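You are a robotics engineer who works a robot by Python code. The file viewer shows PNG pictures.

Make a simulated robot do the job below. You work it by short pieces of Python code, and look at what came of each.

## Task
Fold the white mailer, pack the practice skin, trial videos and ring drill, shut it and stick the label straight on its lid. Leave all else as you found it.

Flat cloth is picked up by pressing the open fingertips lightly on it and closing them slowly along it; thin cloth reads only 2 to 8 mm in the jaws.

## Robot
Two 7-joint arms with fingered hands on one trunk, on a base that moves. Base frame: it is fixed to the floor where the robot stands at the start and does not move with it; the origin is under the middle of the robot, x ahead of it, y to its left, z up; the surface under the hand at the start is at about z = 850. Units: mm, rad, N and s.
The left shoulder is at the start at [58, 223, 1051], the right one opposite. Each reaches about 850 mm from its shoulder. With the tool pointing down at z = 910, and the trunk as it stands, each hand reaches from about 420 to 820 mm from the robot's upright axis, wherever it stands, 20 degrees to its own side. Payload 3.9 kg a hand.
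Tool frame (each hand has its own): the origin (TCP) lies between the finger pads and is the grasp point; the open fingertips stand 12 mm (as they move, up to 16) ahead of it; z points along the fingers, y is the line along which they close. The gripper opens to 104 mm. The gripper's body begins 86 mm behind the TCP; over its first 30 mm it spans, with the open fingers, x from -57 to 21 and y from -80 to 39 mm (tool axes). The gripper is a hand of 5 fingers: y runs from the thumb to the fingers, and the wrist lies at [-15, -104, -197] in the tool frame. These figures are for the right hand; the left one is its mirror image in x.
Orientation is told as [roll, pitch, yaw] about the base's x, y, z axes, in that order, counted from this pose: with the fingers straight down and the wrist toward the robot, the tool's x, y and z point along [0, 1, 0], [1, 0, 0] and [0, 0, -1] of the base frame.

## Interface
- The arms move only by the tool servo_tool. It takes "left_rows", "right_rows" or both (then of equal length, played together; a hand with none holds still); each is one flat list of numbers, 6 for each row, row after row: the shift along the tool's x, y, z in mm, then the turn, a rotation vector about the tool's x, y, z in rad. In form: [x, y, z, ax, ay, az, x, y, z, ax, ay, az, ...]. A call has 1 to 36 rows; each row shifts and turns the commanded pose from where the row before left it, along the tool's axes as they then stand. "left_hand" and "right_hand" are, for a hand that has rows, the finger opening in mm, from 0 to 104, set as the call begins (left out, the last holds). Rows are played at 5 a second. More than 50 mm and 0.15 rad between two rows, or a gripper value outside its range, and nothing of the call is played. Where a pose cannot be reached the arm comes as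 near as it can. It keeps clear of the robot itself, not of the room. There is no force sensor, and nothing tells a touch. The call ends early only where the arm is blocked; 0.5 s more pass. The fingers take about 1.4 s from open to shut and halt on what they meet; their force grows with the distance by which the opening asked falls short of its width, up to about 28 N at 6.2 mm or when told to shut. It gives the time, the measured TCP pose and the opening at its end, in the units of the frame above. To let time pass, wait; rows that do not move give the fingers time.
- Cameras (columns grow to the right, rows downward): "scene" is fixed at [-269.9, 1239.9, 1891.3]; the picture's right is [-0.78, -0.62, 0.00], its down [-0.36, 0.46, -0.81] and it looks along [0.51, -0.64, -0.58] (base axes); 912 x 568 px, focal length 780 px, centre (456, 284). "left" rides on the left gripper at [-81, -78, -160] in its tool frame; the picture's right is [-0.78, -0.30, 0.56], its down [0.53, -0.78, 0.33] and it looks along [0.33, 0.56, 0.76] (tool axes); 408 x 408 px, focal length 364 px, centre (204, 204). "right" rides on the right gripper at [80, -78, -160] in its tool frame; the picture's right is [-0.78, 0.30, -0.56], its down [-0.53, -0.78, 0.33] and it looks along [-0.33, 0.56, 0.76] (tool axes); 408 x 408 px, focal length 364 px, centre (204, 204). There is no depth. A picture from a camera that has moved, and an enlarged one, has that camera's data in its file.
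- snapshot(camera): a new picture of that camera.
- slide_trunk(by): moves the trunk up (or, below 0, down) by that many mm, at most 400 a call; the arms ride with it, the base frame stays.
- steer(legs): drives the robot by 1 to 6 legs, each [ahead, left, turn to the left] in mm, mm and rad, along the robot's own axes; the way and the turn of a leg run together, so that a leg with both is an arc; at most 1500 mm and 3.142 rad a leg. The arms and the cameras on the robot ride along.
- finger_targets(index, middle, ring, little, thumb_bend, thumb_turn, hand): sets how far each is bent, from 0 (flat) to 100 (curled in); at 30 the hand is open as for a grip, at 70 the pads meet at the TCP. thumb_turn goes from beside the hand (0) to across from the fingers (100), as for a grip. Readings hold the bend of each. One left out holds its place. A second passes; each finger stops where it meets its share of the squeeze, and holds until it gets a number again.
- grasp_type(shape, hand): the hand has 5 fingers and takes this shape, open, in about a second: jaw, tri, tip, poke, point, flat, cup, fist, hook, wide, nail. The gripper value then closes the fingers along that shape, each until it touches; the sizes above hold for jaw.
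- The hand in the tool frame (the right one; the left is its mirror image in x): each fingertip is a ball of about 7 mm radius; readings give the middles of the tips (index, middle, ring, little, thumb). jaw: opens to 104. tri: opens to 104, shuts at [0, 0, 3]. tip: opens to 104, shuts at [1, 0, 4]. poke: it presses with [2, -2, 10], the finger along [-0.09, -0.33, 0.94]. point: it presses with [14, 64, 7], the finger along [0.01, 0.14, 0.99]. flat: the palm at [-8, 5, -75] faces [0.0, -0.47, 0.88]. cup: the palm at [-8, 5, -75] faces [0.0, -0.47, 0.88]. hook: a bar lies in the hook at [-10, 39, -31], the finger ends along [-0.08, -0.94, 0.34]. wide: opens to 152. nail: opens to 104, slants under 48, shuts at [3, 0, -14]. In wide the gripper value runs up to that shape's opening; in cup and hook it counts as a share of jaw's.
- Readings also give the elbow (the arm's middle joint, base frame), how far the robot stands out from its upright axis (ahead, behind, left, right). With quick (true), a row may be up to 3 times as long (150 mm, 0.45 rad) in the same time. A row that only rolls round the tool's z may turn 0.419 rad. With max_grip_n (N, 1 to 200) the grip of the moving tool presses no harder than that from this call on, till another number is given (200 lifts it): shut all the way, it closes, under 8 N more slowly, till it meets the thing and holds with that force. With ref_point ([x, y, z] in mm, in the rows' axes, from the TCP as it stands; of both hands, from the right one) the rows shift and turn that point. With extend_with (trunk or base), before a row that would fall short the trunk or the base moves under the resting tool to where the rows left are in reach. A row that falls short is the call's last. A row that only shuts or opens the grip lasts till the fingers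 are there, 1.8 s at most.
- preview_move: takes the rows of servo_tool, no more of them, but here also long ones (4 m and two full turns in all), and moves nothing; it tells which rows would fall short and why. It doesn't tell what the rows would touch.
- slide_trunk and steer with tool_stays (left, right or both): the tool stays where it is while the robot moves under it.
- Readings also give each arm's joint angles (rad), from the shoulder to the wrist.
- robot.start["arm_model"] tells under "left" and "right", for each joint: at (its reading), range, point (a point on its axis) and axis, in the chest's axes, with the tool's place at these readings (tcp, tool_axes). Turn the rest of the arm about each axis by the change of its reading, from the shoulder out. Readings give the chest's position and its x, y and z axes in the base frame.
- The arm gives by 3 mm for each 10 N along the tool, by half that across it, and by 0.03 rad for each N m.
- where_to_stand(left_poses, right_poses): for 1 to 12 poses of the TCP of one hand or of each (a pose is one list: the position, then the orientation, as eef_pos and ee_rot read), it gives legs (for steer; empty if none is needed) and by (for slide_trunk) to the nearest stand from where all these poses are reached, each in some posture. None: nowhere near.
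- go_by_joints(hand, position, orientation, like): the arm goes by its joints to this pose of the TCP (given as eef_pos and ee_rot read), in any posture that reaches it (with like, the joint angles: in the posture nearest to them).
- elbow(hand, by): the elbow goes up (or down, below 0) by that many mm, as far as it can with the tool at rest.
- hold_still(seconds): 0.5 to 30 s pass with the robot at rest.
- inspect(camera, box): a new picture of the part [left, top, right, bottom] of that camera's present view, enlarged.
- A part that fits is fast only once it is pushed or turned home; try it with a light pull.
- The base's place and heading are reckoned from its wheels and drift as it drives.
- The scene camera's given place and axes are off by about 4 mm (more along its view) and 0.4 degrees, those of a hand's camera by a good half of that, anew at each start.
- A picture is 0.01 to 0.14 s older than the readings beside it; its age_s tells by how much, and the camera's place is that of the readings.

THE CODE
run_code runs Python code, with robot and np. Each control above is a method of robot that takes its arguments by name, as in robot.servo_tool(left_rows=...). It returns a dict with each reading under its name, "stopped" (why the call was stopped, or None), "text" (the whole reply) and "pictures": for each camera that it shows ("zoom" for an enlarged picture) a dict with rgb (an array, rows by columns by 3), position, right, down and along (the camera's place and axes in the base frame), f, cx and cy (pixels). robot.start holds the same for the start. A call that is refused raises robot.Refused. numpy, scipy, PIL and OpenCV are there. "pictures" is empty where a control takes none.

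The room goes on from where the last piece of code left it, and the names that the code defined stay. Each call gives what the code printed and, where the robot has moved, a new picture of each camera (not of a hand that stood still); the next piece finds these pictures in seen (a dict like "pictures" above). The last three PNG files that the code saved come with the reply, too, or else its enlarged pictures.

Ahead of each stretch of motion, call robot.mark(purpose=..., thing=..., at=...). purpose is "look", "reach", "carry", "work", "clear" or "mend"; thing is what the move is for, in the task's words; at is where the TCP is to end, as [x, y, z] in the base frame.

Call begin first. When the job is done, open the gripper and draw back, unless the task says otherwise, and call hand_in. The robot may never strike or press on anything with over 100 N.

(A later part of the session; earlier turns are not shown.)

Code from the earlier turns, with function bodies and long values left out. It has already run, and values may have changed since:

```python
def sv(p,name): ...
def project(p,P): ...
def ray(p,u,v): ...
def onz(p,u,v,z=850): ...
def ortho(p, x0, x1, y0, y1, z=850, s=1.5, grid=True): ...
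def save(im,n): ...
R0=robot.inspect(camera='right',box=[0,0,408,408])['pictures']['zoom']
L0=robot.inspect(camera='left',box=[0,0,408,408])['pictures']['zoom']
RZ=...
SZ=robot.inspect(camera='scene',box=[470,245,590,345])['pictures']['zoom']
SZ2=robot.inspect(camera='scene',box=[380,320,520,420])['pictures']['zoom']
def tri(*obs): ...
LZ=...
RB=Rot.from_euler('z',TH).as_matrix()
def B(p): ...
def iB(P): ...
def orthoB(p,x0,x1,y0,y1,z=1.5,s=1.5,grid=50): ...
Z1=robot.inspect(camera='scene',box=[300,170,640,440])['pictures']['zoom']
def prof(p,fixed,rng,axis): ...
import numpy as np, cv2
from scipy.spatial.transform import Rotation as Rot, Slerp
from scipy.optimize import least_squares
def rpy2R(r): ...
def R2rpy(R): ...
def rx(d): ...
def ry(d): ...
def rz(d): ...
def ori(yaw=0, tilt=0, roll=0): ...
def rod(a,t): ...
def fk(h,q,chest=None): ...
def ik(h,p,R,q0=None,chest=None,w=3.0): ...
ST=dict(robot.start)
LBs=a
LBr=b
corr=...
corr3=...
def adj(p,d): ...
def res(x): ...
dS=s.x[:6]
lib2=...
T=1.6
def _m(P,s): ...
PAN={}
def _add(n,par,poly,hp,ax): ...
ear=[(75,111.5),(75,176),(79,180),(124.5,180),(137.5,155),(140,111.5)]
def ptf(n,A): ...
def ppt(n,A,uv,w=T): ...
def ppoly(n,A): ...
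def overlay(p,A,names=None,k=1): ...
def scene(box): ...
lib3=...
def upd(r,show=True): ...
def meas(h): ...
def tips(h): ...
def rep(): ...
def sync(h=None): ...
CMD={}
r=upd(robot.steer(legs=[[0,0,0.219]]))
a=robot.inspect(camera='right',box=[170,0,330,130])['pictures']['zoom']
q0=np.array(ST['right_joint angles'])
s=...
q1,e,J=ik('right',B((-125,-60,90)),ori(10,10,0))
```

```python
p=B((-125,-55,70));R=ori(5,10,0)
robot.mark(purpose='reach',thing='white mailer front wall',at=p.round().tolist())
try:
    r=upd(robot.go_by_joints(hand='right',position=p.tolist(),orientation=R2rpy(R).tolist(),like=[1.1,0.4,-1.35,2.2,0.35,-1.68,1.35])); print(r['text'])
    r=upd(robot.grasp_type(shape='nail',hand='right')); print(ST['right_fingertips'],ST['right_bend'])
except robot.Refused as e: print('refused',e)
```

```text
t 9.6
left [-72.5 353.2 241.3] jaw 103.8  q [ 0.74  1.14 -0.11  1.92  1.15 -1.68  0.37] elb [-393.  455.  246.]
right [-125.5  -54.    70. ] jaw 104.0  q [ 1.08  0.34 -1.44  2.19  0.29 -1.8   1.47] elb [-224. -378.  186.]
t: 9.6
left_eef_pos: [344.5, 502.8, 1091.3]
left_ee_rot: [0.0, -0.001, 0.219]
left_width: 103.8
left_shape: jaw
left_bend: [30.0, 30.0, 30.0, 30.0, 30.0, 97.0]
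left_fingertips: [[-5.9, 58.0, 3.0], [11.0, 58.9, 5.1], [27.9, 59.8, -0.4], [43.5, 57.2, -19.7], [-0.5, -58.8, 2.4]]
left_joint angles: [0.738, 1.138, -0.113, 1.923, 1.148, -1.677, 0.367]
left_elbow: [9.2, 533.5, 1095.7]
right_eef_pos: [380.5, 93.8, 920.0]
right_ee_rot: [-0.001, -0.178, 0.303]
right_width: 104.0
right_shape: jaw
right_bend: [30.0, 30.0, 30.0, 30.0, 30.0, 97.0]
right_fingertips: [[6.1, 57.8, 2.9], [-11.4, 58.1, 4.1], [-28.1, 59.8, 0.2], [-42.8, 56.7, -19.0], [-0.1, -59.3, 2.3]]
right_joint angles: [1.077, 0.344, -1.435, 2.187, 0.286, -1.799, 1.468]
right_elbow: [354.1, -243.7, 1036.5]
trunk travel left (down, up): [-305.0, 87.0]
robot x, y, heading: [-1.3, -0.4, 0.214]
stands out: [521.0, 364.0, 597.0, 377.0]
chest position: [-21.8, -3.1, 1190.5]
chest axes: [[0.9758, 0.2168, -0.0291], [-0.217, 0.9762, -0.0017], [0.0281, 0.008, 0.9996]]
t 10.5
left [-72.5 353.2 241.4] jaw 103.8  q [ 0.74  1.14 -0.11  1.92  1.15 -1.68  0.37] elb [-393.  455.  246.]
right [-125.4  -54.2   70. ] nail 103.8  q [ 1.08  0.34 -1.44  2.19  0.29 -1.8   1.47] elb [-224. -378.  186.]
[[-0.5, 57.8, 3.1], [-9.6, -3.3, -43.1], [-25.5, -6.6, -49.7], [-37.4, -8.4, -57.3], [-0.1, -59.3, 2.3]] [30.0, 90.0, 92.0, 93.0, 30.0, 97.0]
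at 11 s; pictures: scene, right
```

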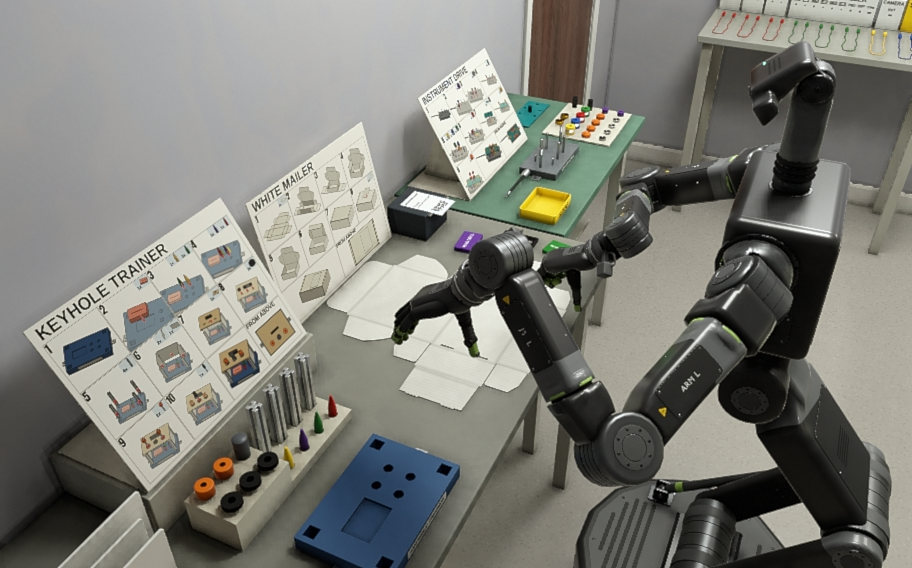

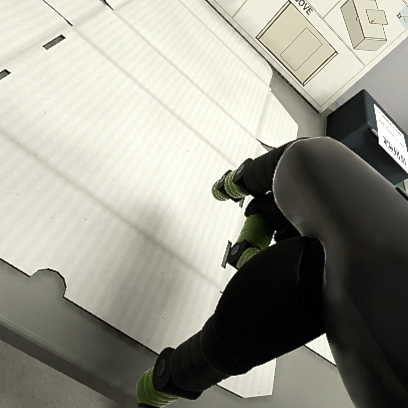

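```python
lib4=r'''
from scipy.interpolate import PchipInterpolator
def pose(p,o,ref=(0,0,0)):
    R=ori(*o) if np.ndim(o)==1 else o
    return (B(p)-R@np.array(ref,float),R)
def _len(a,b,step,rstep): return max(np.linalg.norm(b[0]-a[0])/step,Rot.from_matrix(a[1].T@b[1]).magnitude()/rstep,1e-6)
def path(start,wps,step=35,rstep=0.12,n=None,smooth=True):
    W=[start]+list(wps); L=np.r_[0,np.cumsum([_len(a,b,step,rstep) for a,b in zip(W,W[1:])])]
    N=n or max(1,int(np.ceil(L[-1]-1e-3))); s=np.linspace(0,L[-1],N+1)[1:]
    Ps=np.array([w[0] for w in W])
    P=PchipInterpolator(L,Ps)(s) if smooth and len(W)>2 else np.stack([np.interp(s,L,Ps[:,i]) for i in range(3)],1)
    Rs=Slerp(L,Rot.from_matrix([w[1] for w in W]))(np.clip(s,0,L[-1])).as_matrix()
    return list(zip(P,Rs))
def torows(start,seq):
    out=[];a=start
    for b in seq:
        out+=list(a[1].T@(b[0]-a[0]))+list(Rot.from_matrix(a[1].T@b[1]).as_rotvec());a=b
    return [round(float(x),5) for x in out]
LOG=[]
def play(left=None,right=None,lh=None,rh=None,preview=False,show=True,**kw):
    S={'left':left,'right':right};S={k:list(v) for k,v in S.items() if v is not None}
    N=max(len(v) for v in S.values())
    for k in S:
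        if not S[k]: S[k]=[CMD[k]]
        S[k]+= [S[k][-1]]*(N-len(S[k]))
    if preview:
        r=robot.preview_move(**{k+'_rows':torows(CMD[k],S[k][:36]) for k in S}); print(r['text']); return r
    for i in range(0,N,36):
        a={k+'_rows':torows(CMD[k],S[k][i:i+36]) for k in S}
        if i==0:
            if lh is not None: a['left_hand']=lh
            if rh is not None: a['right_hand']=rh
        r=robot.servo_tool(**a,**kw); LOG.append(r['text'])
        for k in S: CMD[k]=S[k][i:i+36][-1]
        upd(r,show=False)
        if r.get('stopped'):
            print(r['text'])
            for k in S: sync(k)
            break
    extra=[l for l in r['text'].split('\n') if not any(l.startswith(x) for x in('t:','left_','right_','trunk tr','robot x','stands','chest'))]
    if extra: print('NOTE',extra)
    if show: rep()
    return r
def go(left=None,right=None,step=35,rstep=0.12,smooth=True,n=None,**kw):
    S={k:v for k,v in(('left',left),('right',right)) if v is not None}
    N=n or max(len(path(CMD[k],v,step,rstep)) for k,v in S.items())
    return play(**{k:path(CMD[k],v,step,rstep,N,smooth) for k,v in S.items()},**kw)
def mark(purpose,thing,ps): robot.mark(purpose=purpose,thing=thing,at=[round(float(x),1) for x in ps[0]])
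def cam(h,box=(0,0,408,408)): return robot.inspect(camera=h,box=[float(b) for b in box])['pictures']['zoom']
def look(c,P,half):
    p=adj(robot.snapshot(camera=c)['pictures'][c],dS) if c=='scene' else robot.snapshot(camera=c)['pictures'][c]
    u,v=project(p,B(P))[0];H,W=p['rgb'].shape[:2];hx=half*W/H
    u=np.clip(u,hx,W-hx);v=np.clip(v,half,H-half);b=[round(float(x)) for x in(u-hx,v-half,u+hx,v+half)]
    return scene(b) if c=='scene' else cam(c,b)
def up2(p,k=2): return cv2.resize(p['rgb'],None,fx=k,fy=k,interpolation=cv2.INTER_CUBIC)
'''
exec(lib4); sync()
upd(robot.grasp_type(shape='nail',hand='left'),False)
PL=pose((30,55,40),(-90,0,0)); PR=pose((-135,-55,25),(0,10,0))
mark('reach','white mailer',PL)
go(left=[pose((10,130,130),(-60,0,0)),PL],right=[PR],lh=60,rh=36,preview=True)
go(left=[pose((10,130,130),(-60,0,0)),PL],right=[PR],lh=60,rh=36)
print(ST['right_fingertips'],ST['right_bend']);print(ST['left_fingertips'],ST['left_bend']);print(tips('right'),tips('left'))
```

```text
every row is in reach
left fingertips at the last pose, as now bent (base frame): [[521.0, 175.0, 888.0], [516.0, 237.0, 934.0], [531.0, 244.0, 942.0], [541.0, 249.0, 948.0], [496.0, 289.0, 889.0]]
right fingertips at the last pose, as now bent (base frame): [[428.0, 103.0, 884.0], [364.0, 79.0, 922.0], [361.0, 62.0, 929.0], [362.0, 50.0, 935.0], [315.0, 78.0, 863.0]]
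NOTE ["left joints allow a turn about the tool's z of: [0.873, -2.793]", "right joints allow a turn about the tool's z of: [0.175, -4.712]"]
t 15.4
left [30.7 54.5 40.9] nail 59.5  err [ 0.7 -0.5  0.9] [ 0.5 -0.3  0.1] q [ 1.    0.36 -0.68  1.15  1.35 -1.54 -1.09] elb [-236.  264.  179.]
right [-134.8  -55.3   24.9] nail 35.8  err [ 0.2 -0.3 -0.1] [-0.1  0.4  0.3] q [ 0.99  0.32 -1.5   2.13  0.17 -1.82  1.55] elb [-236. -371.  158.]
[[2.0, 24.9, -13.7], [-9.3, -3.2, -47.0], [-24.8, -6.6, -55.1], [-35.5, -8.1, -61.6], [2.4, -25.8, -14.6]] [67.0, 93.0, 95.0, 96.0, 47.0, 100.0]
[[0.3, 36.6, -4.2], [8.6, -3.6, -47.5], [24.6, -6.4, -55.4], [37.0, -9.1, -61.3], [0.5, -37.5, -6.6]] [50.0, 93.0, 95.0, 96.0, 38.0, 100.0]
[[-112.58903355  -53.14829268   42.56669918]
 [-145.81206869  -64.53816019   70.72146528]
 [-150.45086288  -80.04393337   78.16945738]
 [-152.96986461  -90.74288614   84.34821454]
 [-162.72692783  -52.98246519   34.975648  ]] [[ 31.09443773  17.87649835  44.80851617]
 [ 39.07806672  57.74859455  88.46968442]
 [ 55.03146897  60.52460381  96.47172974]
 [ 67.39513729  63.20777511 102.45506472]
 [ 31.09702883  91.95515811  47.80220301]]
at 15 s; pictures: scene, right, left
```

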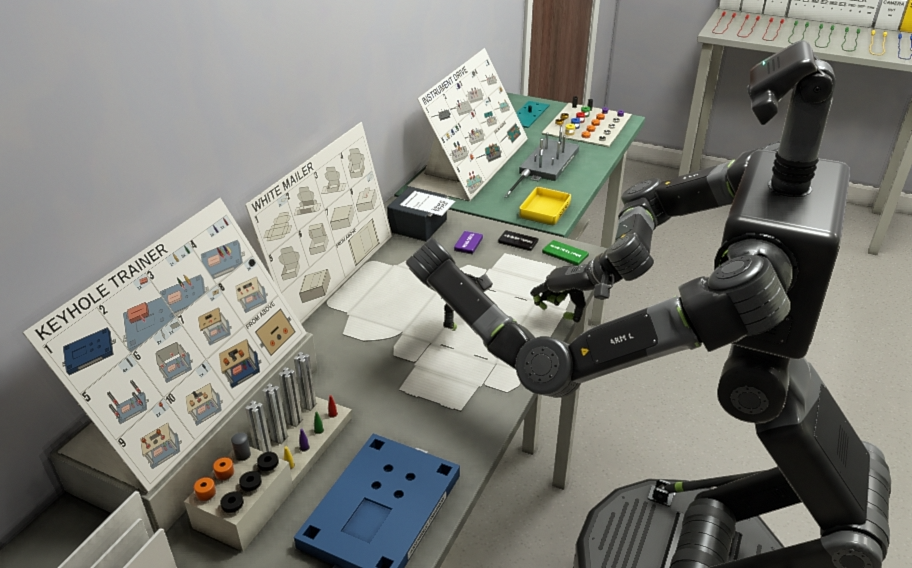

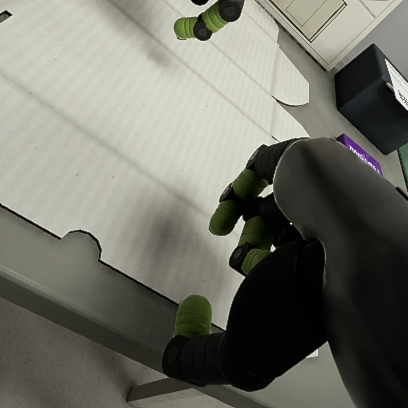

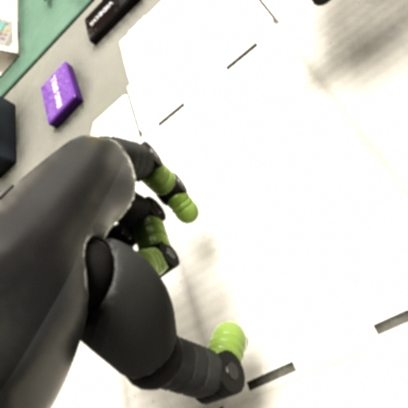

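```python
a=look('scene',(-140,-55,40),28); sv(a,'a.png'); NS=a
uv=project(a,B(tips('right')));print(uv)
b=look('right',tips('left')[0],35); c=cam('right',(150,280,250,390)); 
save(np.hstack([up2(b),up2(c)]),'b.png')
print(project(b,B(tips('left'))),project(c,B(tips('right'))))
```

```text
[[327.07282429 242.53641587]
 [507.60023619 145.45674709]
 [556.85013238  81.74759236]
 [587.92052815  33.11902795]
 [553.29276626 335.82878313]]
[[ 206.50334741  145.54072244]
 [ 159.61765982 -453.10460264]
 [ 215.94074943 -569.12311362]
 [ 253.25663331 -657.86349836]
 [-296.76927933 -334.32036393]] [[ 284.6645523  -214.93398836]
 [ 462.9924197   -55.40765563]
 [ 603.06446077   20.68330113]
 [ 710.23173514   66.89690834]
 [ 175.53818863  113.21571708]]
at 15 s; pictures: a.png, b.png
```

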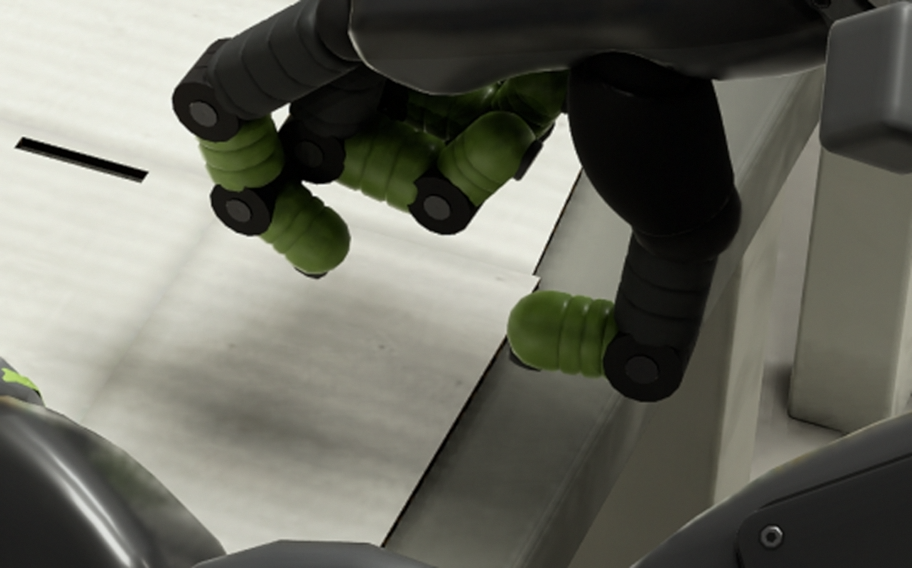

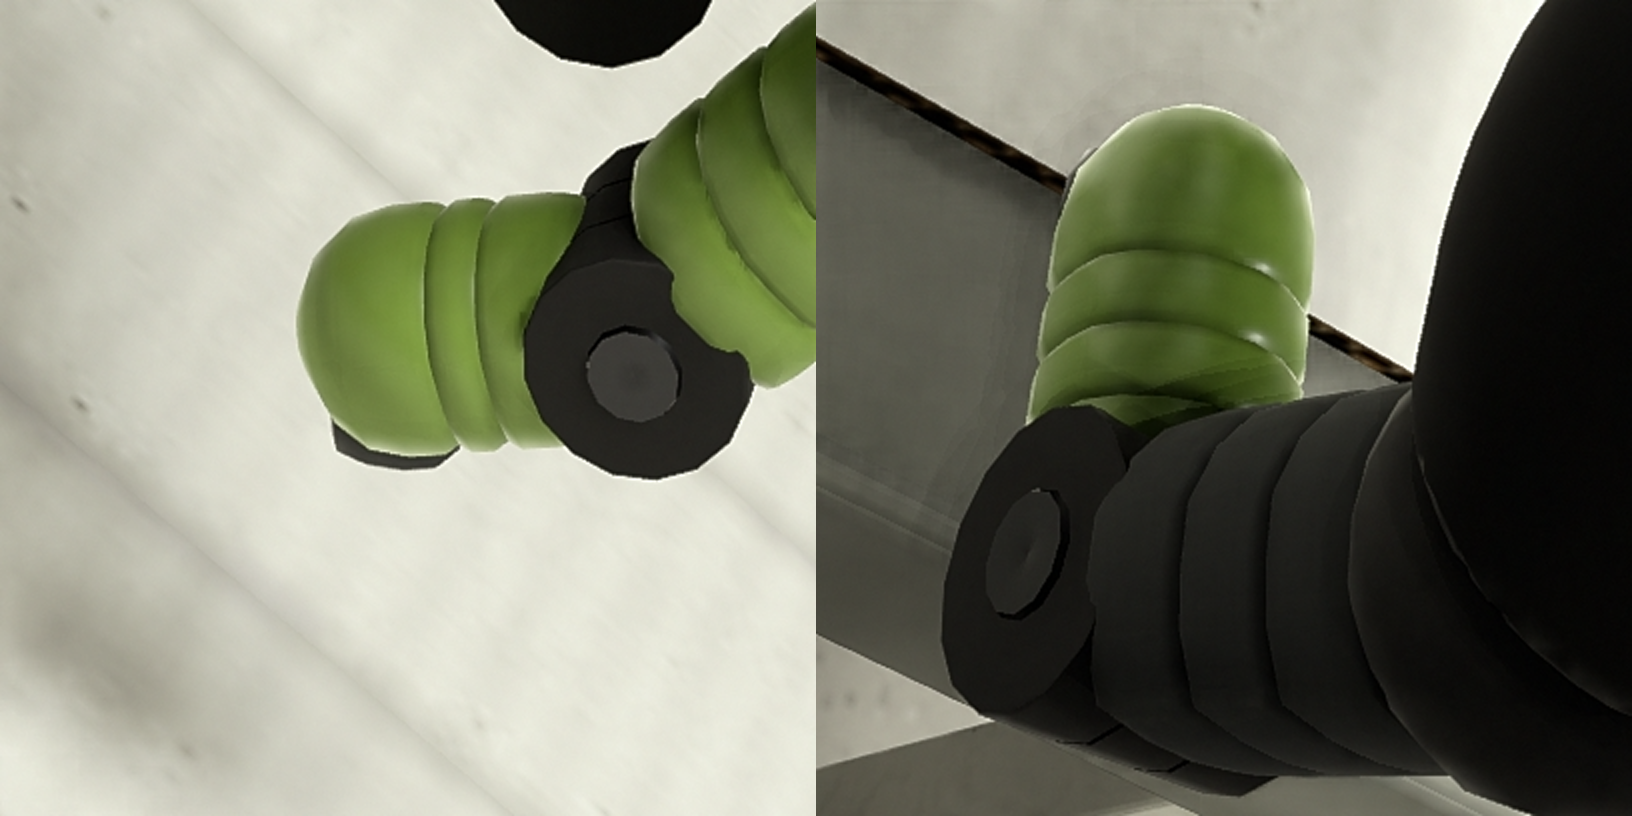

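```python
def tool(h,P):
    p,R=meas(h); return (np.array(P)-p)@R
def onplane(p,u,v,P0,n):
    d=ray(p,u,v); return p['position']+d*((P0-p['position'])@n)/(d@n)
p,R=meas('right')
X,e=tri((c,105.5,276),(NS,642+5,369+5));print('thumb hub',tool('right',X).round(1),e)
for xx in(8,9,10,11,12): print(xx,tool('right',onplane(c,105.5,276,p+R[:,0]*xx,R[:,0])).round(1))
for n_,uv,xx in(('thumb ball',(547,330),2.4),('thumb hub',(642,369),11),('idx ball',(316,239),2),('idx hub',(239,210),9.5),('idx pip',(202,114),10.5),('idx nail',(318,277),4),('thumb nail',(513,357),5)):
    print(n_,tool('right',onplane(NS,*uv,p+R[:,0]*xx,R[:,0])).round(1))
p,R=meas('left')
for n_,uv,xx in(('L idx ball',(405/2,325/2),0.3),('hub',(634/2,376/2),-7),('nail tip low',(338/2,452/2),-2),('nail tip up',(331/2,418/2),-2),('nail rear',(445/2,466/2),-2)):
    print(n_,tool('left',onplane(b,*uv,p+R[:,0]*xx,R[:,0])).round(1))
```

```text
thumb hub [  6.  -47.1 -17.8] [np.float64(0.0), np.float64(0.0)]
8 [  8.  -48.  -21.7]
9 [  9.  -48.4 -23.6]
10 [ 10.  -48.9 -25.6]
11 [ 11.  -49.3 -27.5]
12 [ 12.  -49.7 -29.4]
thumb ball [  2.4 -24.3 -15.3]
thumb hub [ 11.  -46.4 -22.7]
idx ball [  2.   27.2 -13.3]
idx hub [  9.5  43.  -18.7]
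idx pip [ 10.5  55.8 -39.4]
idx nail [ 4.  24.2 -5.7]
thumb nail [  5.  -19.8  -7.2]
L idx ball [ 0.3 37.4 -2.2]
hub [ -7.   49.7 -13.1]
nail tip low [-2.  38.7  6.1]
nail tip up [-2.  37.1  4.7]
nail rear [-2.  44.4  2. ]
at 15 s; pictures: none, as the robot has not moved
```

```python
TH_R=np.array([2.4,-25.8,-14.6])
PL=pose((30,45,14),(-90,0,0)); PR=pose((-156,-65,13),(0,8,0),TH_R)
mark('reach','white mailer',PL)
go(left=[PL],right=[PR],lh=92,n=4)
print(ST['right_fingertips'],ST['right_bend']);print(ST['left_fingertips'],ST['left_bend']);print(tips('right')[[0,4]].round(1),tips('left')[[0,4]].round(1))
```

```text
NOTE ["left joints allow a turn about the tool's z of: [0.698, -2.967]", "right joints allow a turn about the tool's z of: [0.349, -4.538]"]
t 17.2
left [30.  43.2 16.3] nail 92.1  err [-0.  -1.8  2.3] [ 0.5 -0.2  0.3] q [ 0.98  0.33 -0.7   1.11  1.33 -1.49 -1.12] elb [-237.  254.  169.]
right [-127.6  -67.9    3.8] nail 35.8  err [ 0.8 -0.5  1.7] [0.1 0.2 0.3] q [ 0.97  0.37 -1.52  2.1   0.18 -1.74  1.55] elb [-243. -384.  156.]
[[2.0, 24.9, -13.7], [-9.3, -3.2, -47.0], [-24.8, -6.6, -55.1], [-35.5, -8.1, -61.6], [2.4, -25.8, -14.6]] [67.0, 93.0, 95.0, 96.0, 47.0, 100.0]
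[[0.1, 53.1, 4.1], [8.6, -3.6, -47.5], [24.6, -6.4, -55.4], [37.0, -9.1, -61.3], [-0.2, -53.9, 3.3]] [34.0, 93.0, 95.0, 96.0, 34.0, 98.0]
[[-104.8  -65.8   20.8]
 [-155.1  -65.7   14.8]] [[30.3 -9.9 11.8]
 [29.5 97.1 13.4]]
at 17 s; pictures: scene, right, left
```

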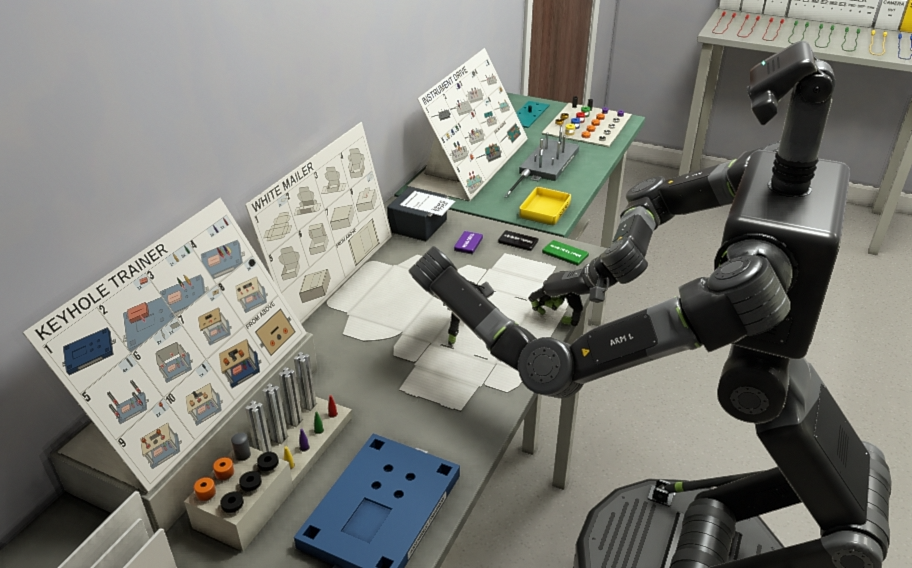

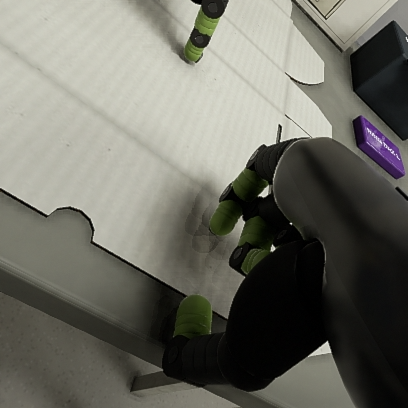

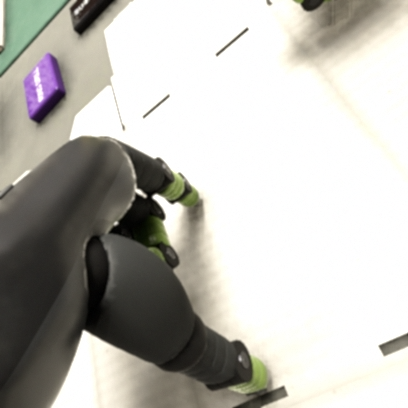

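```python
a=look('right',tips('left')[0],34); b=look('left',tips('left')[4],34); c=look('right',(-145,-65,3),45); d=look('left',(0,-110,2),70)
save(np.vstack([np.hstack([overlay(a,{},k=1.5),overlay(b,{},k=1.5)]),np.hstack([overlay(c,{},k=1.5),overlay(d,{},k=1.5)])]),'a.png')
e=look('scene',(-150,-65,10),25); save(overlay(e,{}),'b.png')
f=look('scene',tips('left')[4],25); save(overlay(f,{}),'c.png')
print(project(e,B(tips('right')[[0,4]])),project(f,B(tips('left')[[0,4]])))
```

```text
[[231.79493055 168.38450204]
 [483.21994334 265.29094008]] [[696.47970729 -32.05532052]
 [456.41711759 285.84309593]]
at 17 s; pictures: a.png, b.png, c.png
```

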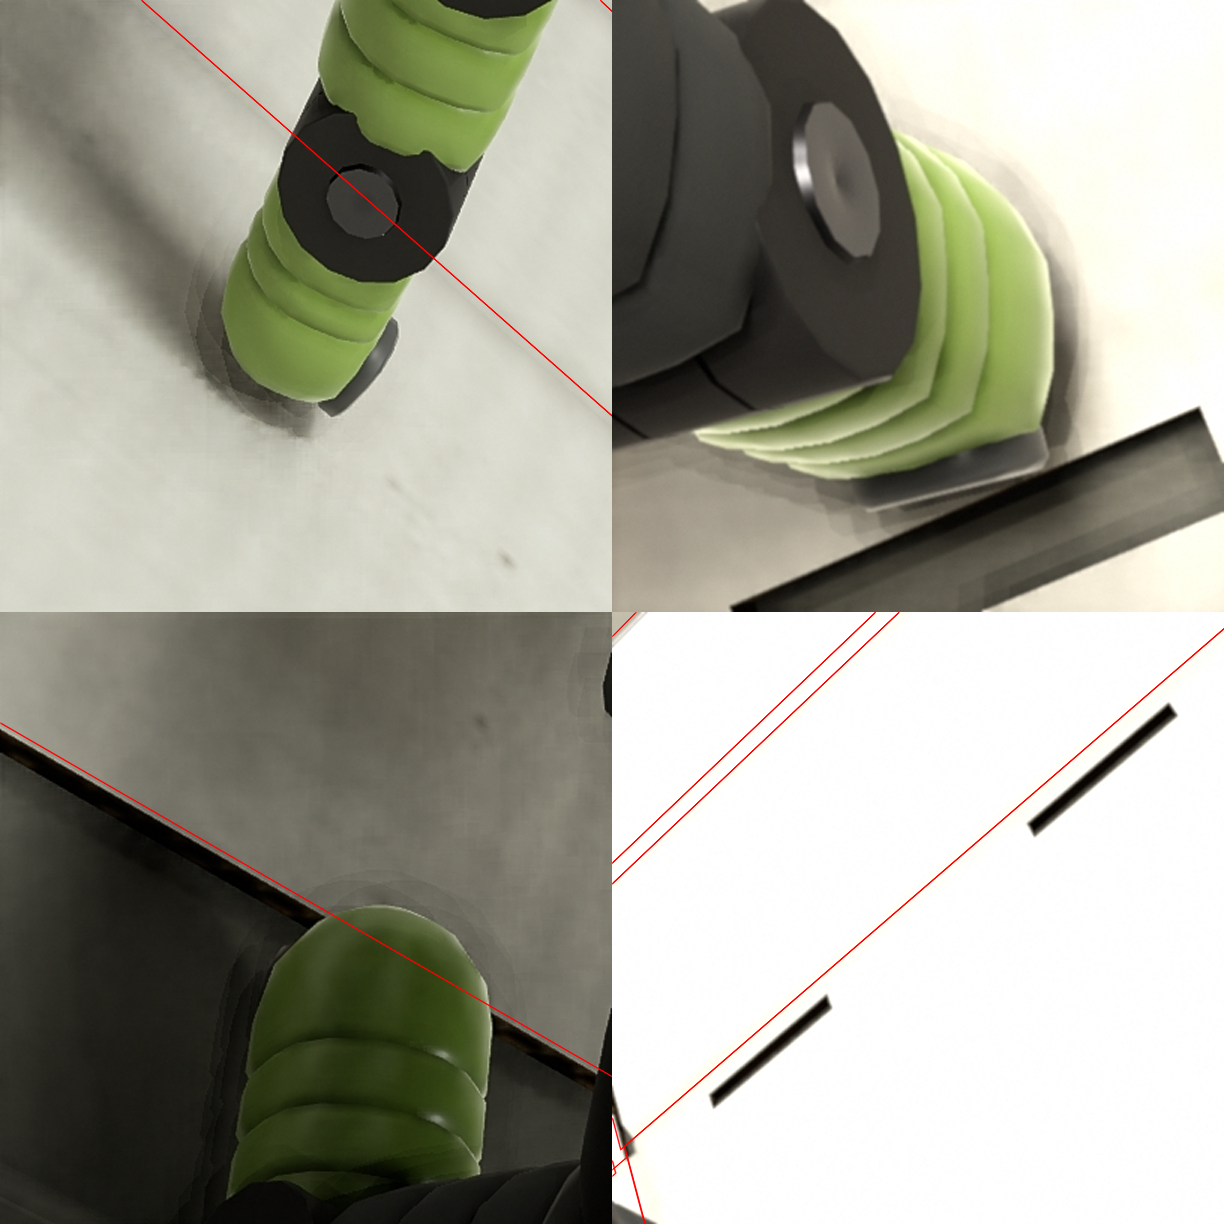

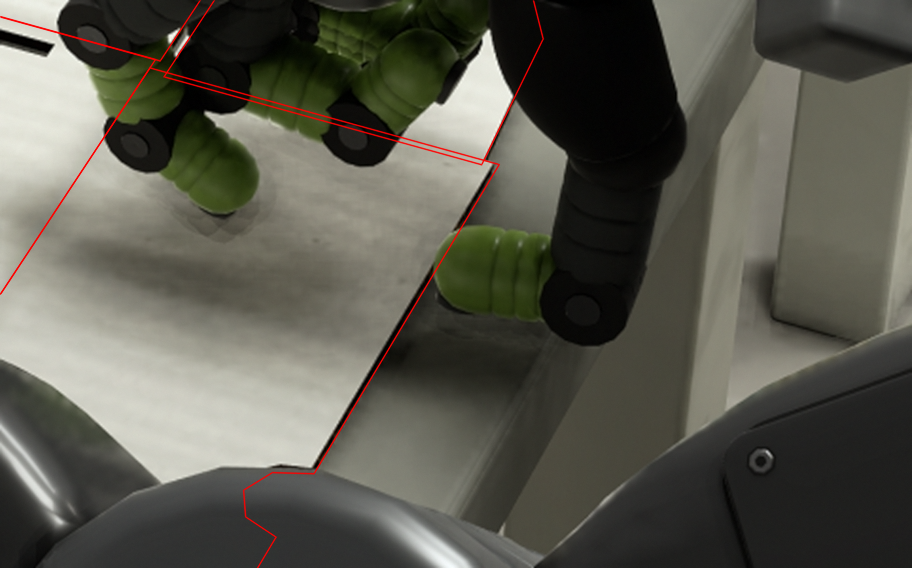

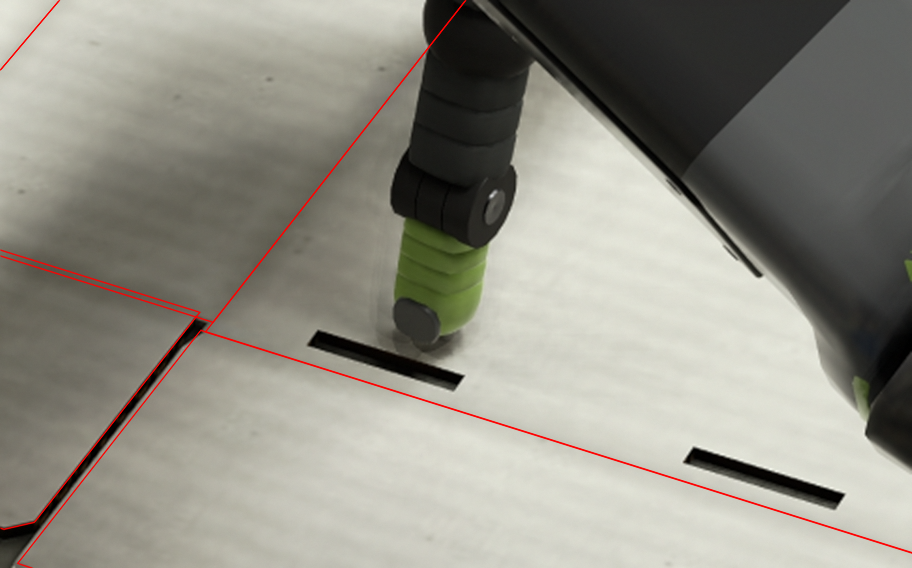

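```python
def shifted(ps,d): return (ps[0]+RB@np.array(d,float),ps[1])
pre={h:cam(h) for h in('left','right')}
PL=shifted(CMD['left'],(0,0,-5)); PR=pose((-153,-65,7),(0,8,0),TH_R)
mark('reach','white mailer front wall',PR)
go(left=[PL],right=[PR],n=2)
print(ST['right_fingertips'],ST['right_bend']);print(ST['left_fingertips'],ST['left_bend']);print(tips('right')[[0,4]].round(1),tips('left')[[0,4]].round(1))
a=look('right',tips('left')[0],34); b=look('left',tips('left')[4],34); c=look('right',(-145,-65,3),45); e=look('scene',(-150,-65,10),25)
save(np.hstack([overlay(a,{},k=1.2),overlay(b,{},k=1.2),overlay(c,{},k=1.2)]),'a.png'); sv(e,'b.png'); print(project(e,B(tips('right')[[0,4]])))
```

```text
NOTE ["left joints allow a turn about the tool's z of: [0.698, -2.967]", "right joints allow a turn about the tool's z of: [0.349, -1.571]"]
t 18.1
left [30.3 43.9 12.3] nail 92.1  err [ 0.3 -1.1  3.3] [ 0.2 -0.2  0.2] q [ 0.97  0.33 -0.7   1.1   1.32 -1.49 -1.12] elb [-236.  257.  167.]
right [-126.7  -67.4   -1.6] nail 35.8  err [-1.2 -0.   2.3] [0.1 0.2 0.3] q [ 0.97  0.37 -1.52  2.08  0.18 -1.72  1.55] elb [-245. -388.  156.]
[[2.0, 24.9, -13.7], [-9.3, -3.2, -47.0], [-24.8, -6.6, -55.1], [-35.5, -8.1, -61.6], [2.4, -25.8, -14.6]] [67.0, 93.0, 95.0, 96.0, 47.0, 100.0]
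[[0.1, 53.1, 4.1], [8.6, -3.6, -47.5], [24.6, -6.4, -55.4], [37.0, -9.1, -61.3], [-0.2, -53.9, 3.3]] [34.0, 93.0, 95.0, 96.0, 34.0, 98.0]
[[-103.9  -65.3   15.4]
 [-154.2  -65.2    9.4]] [[30.6 -9.1  8. ]
 [30.  97.9  9.2]]
[[224.38441797 191.26717731]
 [475.27445499 288.19137012]]
at 18 s; pictures: scene, right, left, a.png, b.png
```

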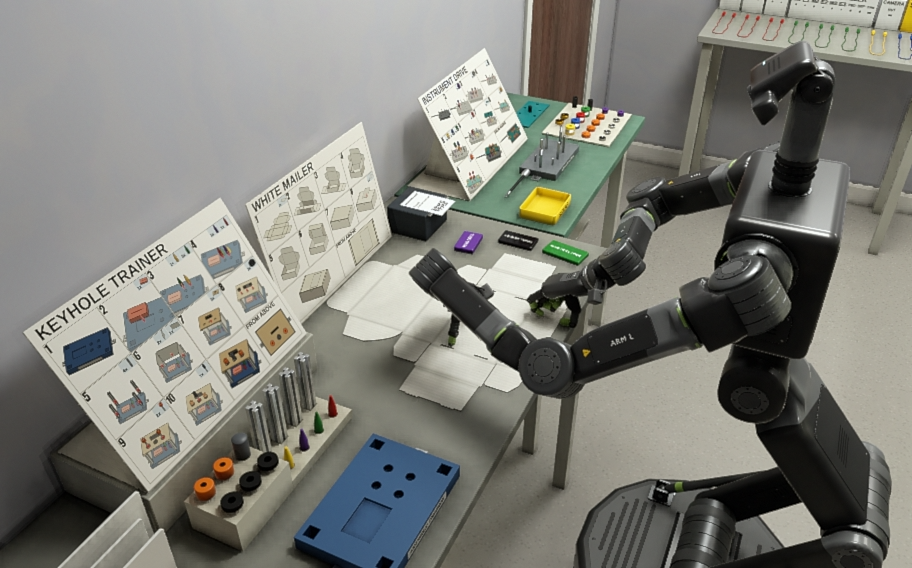

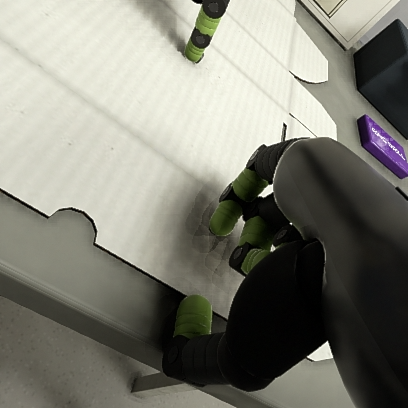

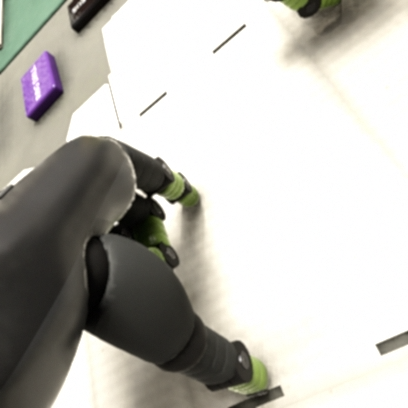

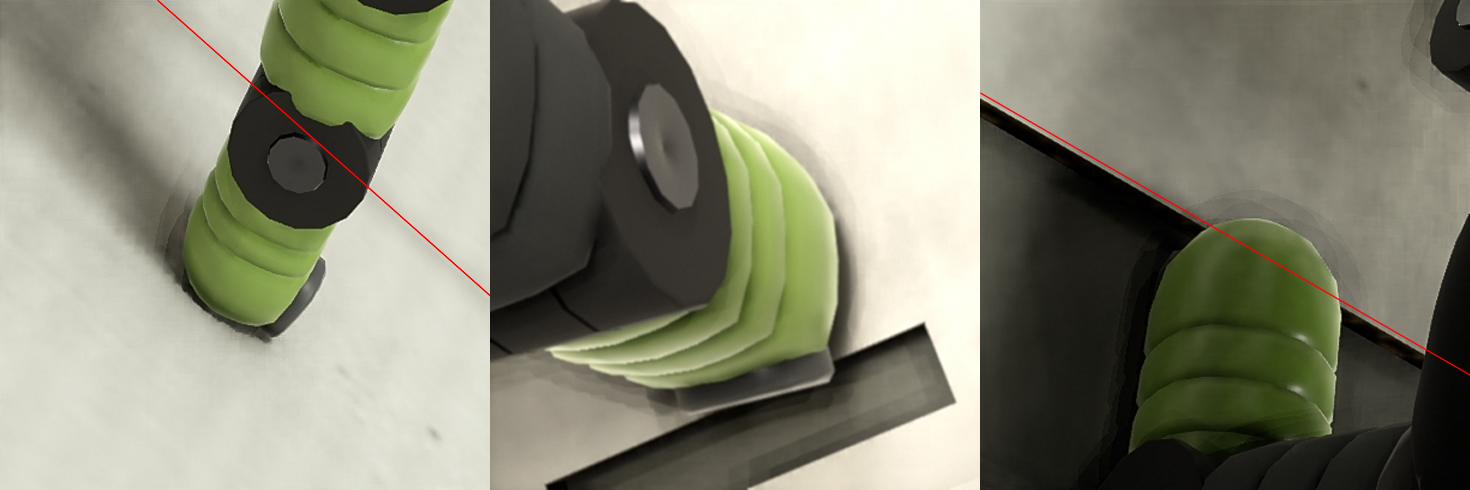

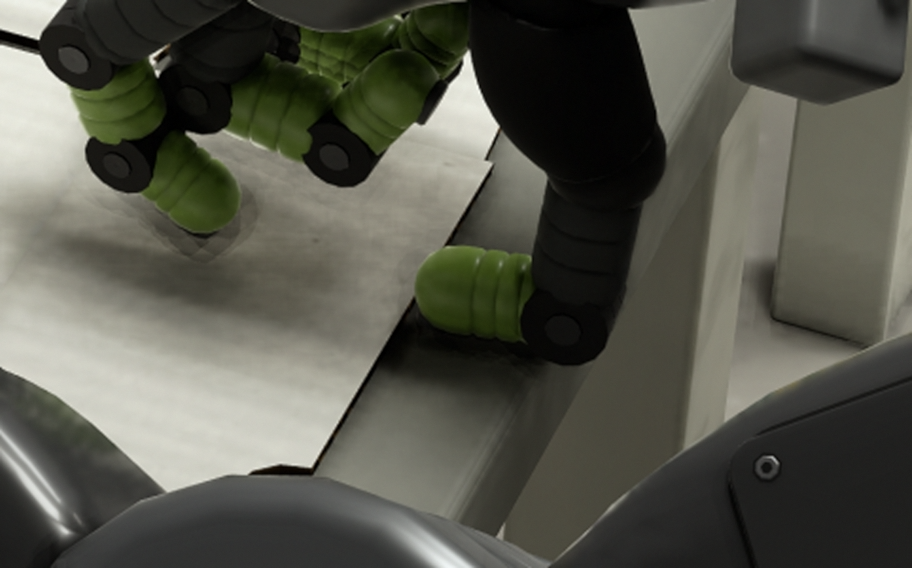

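```python
def onv(p,u,v,val,ax=1): return iB(onplane(p,u,v,B(np.eye(3)[ax]*val),RB[:,ax]))
print(onv(e,456,283,-65))
PL=shifted(CMD['left'],(0,0,-1.5)); P1=shifted(CMD['right'],(1,0,-1.5)); P2=shifted(P1,(3,0,0)); P3=shifted(P2,(3,0,0))
mark('work','white mailer front wall',P3)
play(left=[PL],right=[P1,P2,P3])
print(ST['right_fingertips'],ST['left_fingertips']);print(tips('right')[[0,4]].round(1),tips('left')[[0,4]].round(1))
c=cam('right',(148,262,238,352)); e2=look('scene',(-150,-65,10),25)
save(overlay(c,{},k=2),'a.png'); sv(e2,'b.png'); print(project(e2,B(tips('right')[[0,4]])))
```

```text
[-150.6107998   -65.            9.33779177]
NOTE ["left joints allow a turn about the tool's z of: [0.698, -2.967]", "right joints allow a turn about the tool's z of: [1.222, -1.571]"]
t 19.1
left [30.8 44.1 12.2] nail 93.3  err [ 0.8 -0.9  4.7] [ 0.2 -0.3  0.2] q [ 0.97  0.33 -0.7   1.1   1.32 -1.48 -1.13] elb [-236.  257.  167.]
right [-119.9  -65.7   -3.2] nail 36.2  err [-1.5  1.7  2.2] [0.1 0.2 0.3] q [ 0.97  0.37 -1.51  2.06  0.18 -1.7   1.54] elb [-246. -385.  154.]
[[2.0, 24.9, -13.7], [-9.3, -3.2, -47.0], [-24.8, -6.6, -55.1], [-35.5, -8.1, -61.6], [1.3, -26.3, -14.4]] [[0.8, 52.8, 3.6], [8.6, -3.6, -47.5], [24.6, -6.4, -55.4], [37.0, -9.1, -61.3], [-0.2, -53.9, 3.3]]
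[[ -97.1  -63.6   13.8]
 [-148.   -64.6    7.5]] [[31.8 -8.7  8.4]
 [30.4 98.   9.1]]
[[187.22451854 193.53519793]
 [441.77072008 288.68701072]]
at 19 s; pictures: scene, right, a.png, b.png
```

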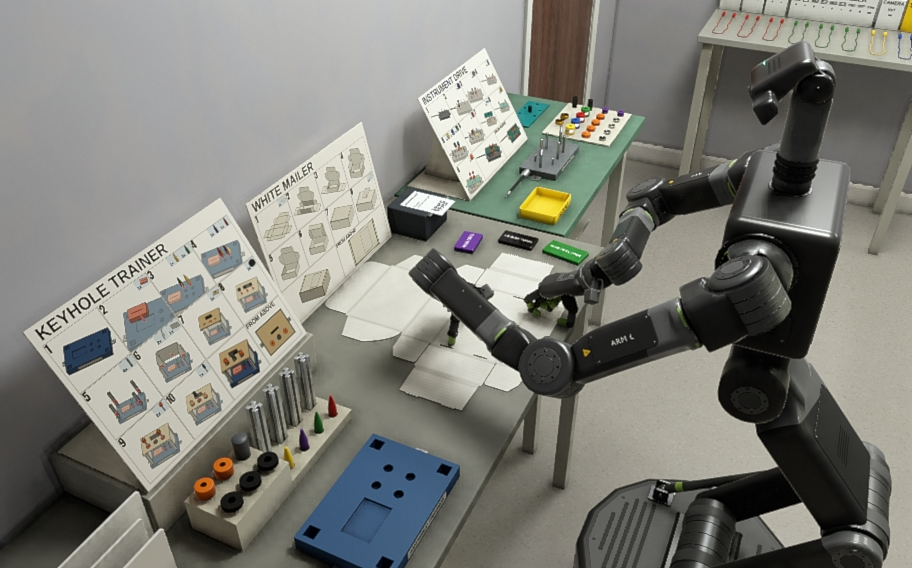

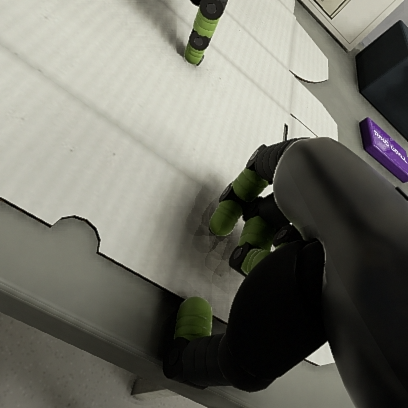

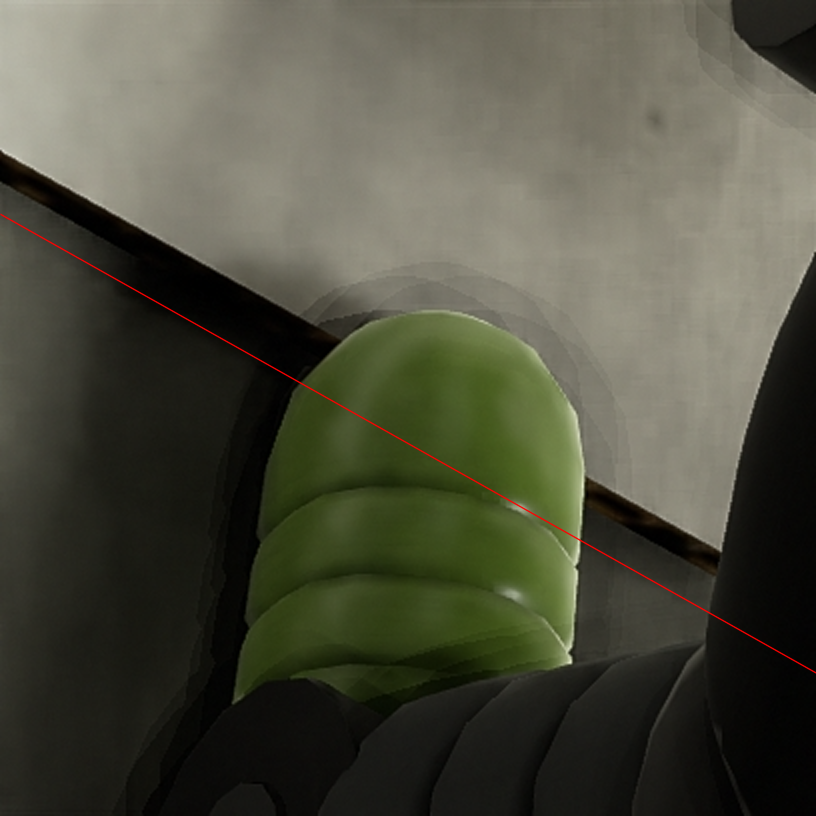

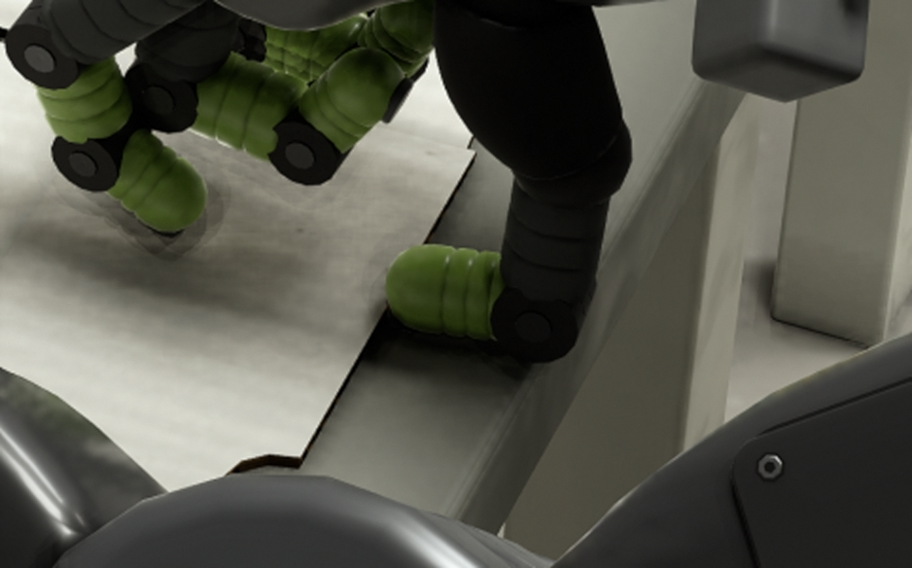

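```python
P0=CMD['right']
seq=[shifted(P0,(71.5-np.sqrt(71.5**2-max(h-2,0)**2)+0.04*h,0,h)) for h in(2,5,9,14,20)]
mark('work','white mailer front wall',seq[-1])
play(right=seq)
print(ST['right_fingertips'],ST['left_fingertips']);print(tips('right')[[0,4]].round(1),tips('left')[[0,4]].round(1))
c=cam('right',(148,262,238,352)); e2=look('scene',(-150,-65,10),25)
save(overlay(c,{},k=2),'a.png'); sv(e2,'b.png'); print(project(e2,B(tips('right')[[0,4]])))
```

```text
NOTE ["right joints allow a turn about the tool's z of: [0.349, -4.538]"]
t 20.4
left [30.7 44.1 12.3] nail 93.4  err [ 0.7 -0.9  4.8] [-0.1 -0.4 -0.1] q [ 0.97  0.33 -0.69  1.1   1.33 -1.49 -1.13] elb [-236.  254.  168.]
right [-115.   -67.5   15.9] nail 35.9  err [ 0.3 -0.1  1.3] [0.1 0.  0.3] q [ 0.99  0.37 -1.48  2.09  0.22 -1.73  1.52] elb [-240. -384.  162.]
[[2.0, 24.9, -13.7], [-9.3, -3.2, -47.0], [-24.8, -6.6, -55.1], [-35.5, -8.1, -61.6], [2.3, -26.7, -14.9]] [[-0.5, 52.7, 3.6], [8.6, -3.6, -47.5], [24.6, -6.4, -55.4], [37.0, -9.1, -61.3], [-0.2, -53.9, 3.3]]
[[ -92.3  -65.5   32.9]
 [-143.5  -65.4   27. ]] [[30.1 -8.6  8.7]
 [30.6 98.   8.9]]
[[172.46264279 100.62908746]
 [428.67114814 198.00854345]]
at 20 s; pictures: scene, right, a.png, b.png
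```

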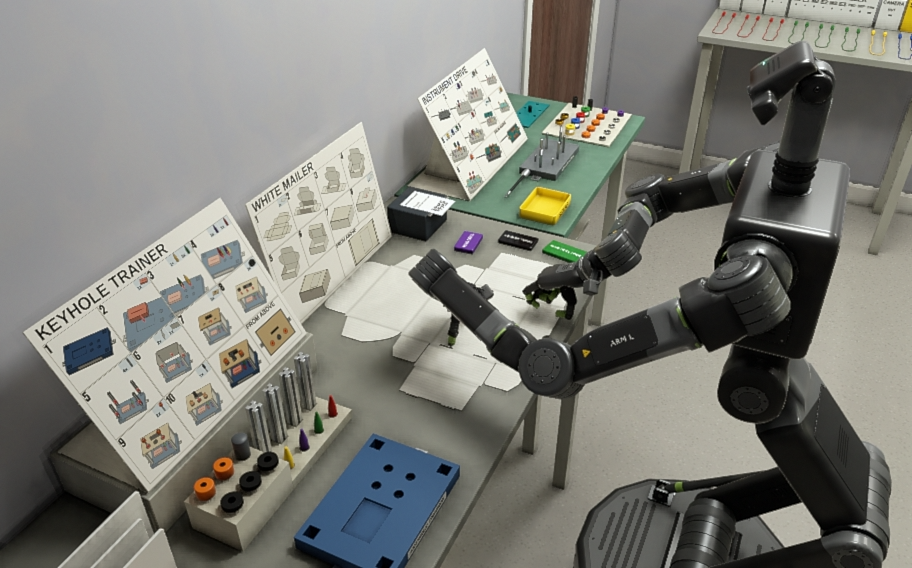

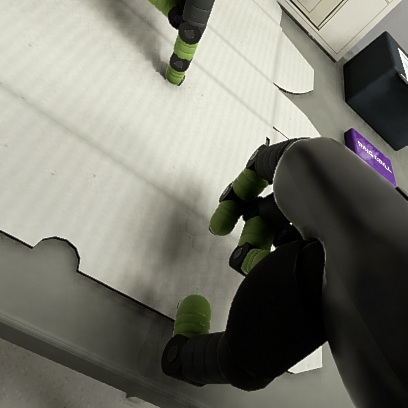

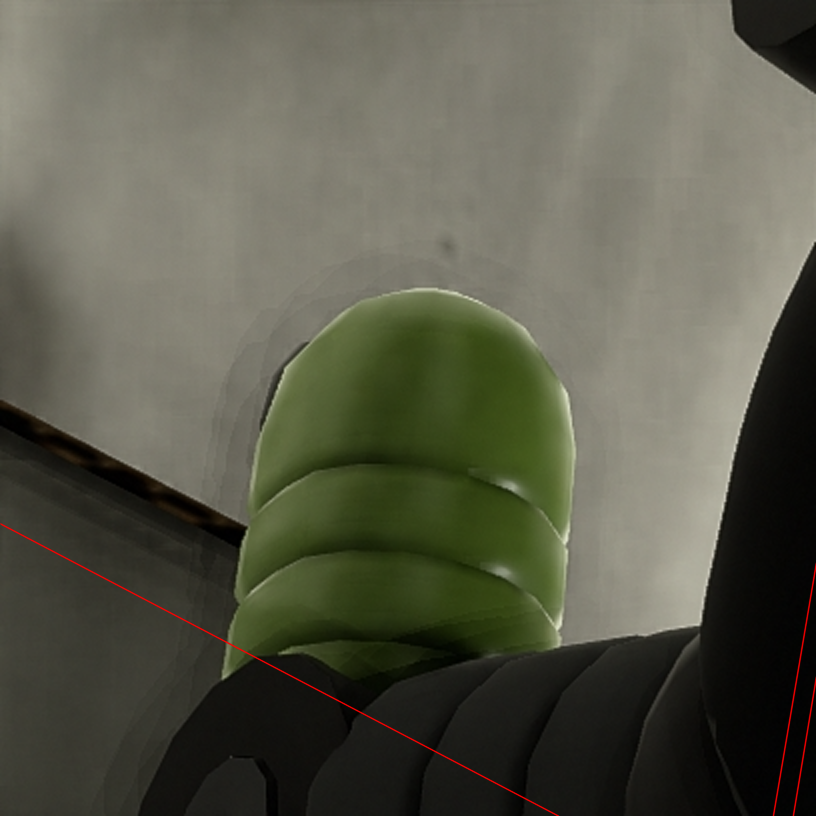

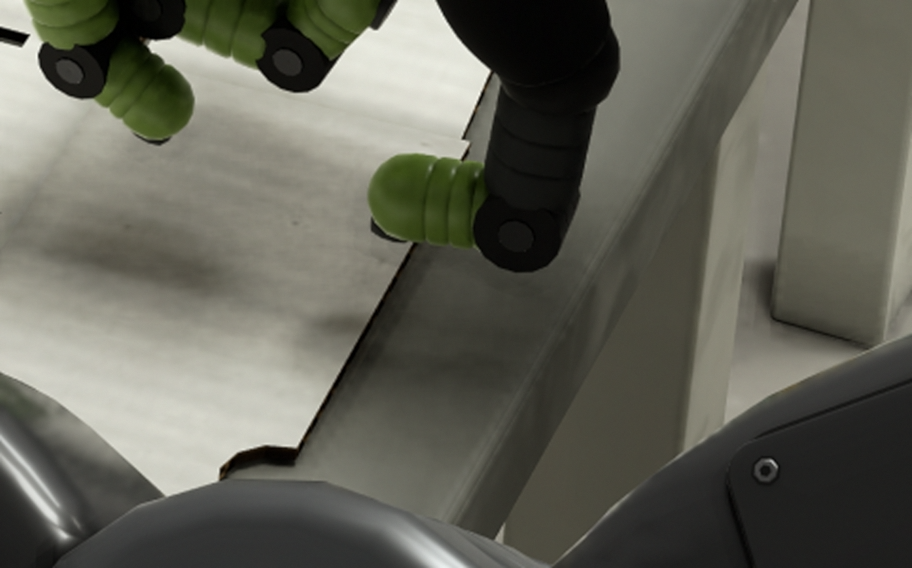

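```python
a=cam('right',(20,215,120,315)); b=cam('right',(270,325,350,405)); c=cam('right',(235,70,335,170)); d=cam('right',(0,170,200,370))
save(np.vstack([np.hstack([up2(a,1.5),up2(b,1.5)]),np.hstack([up2(c,1.5),up2(d,1.5)])]),'a.png')
e=scene([395,345,545,420]); save(overlay(e,{}),'b.png')
f=scene([480,245,600,340]); save(overlay(f,{}),'c.png')
```

```text
at 20 s; pictures: a.png, b.png, c.png
```

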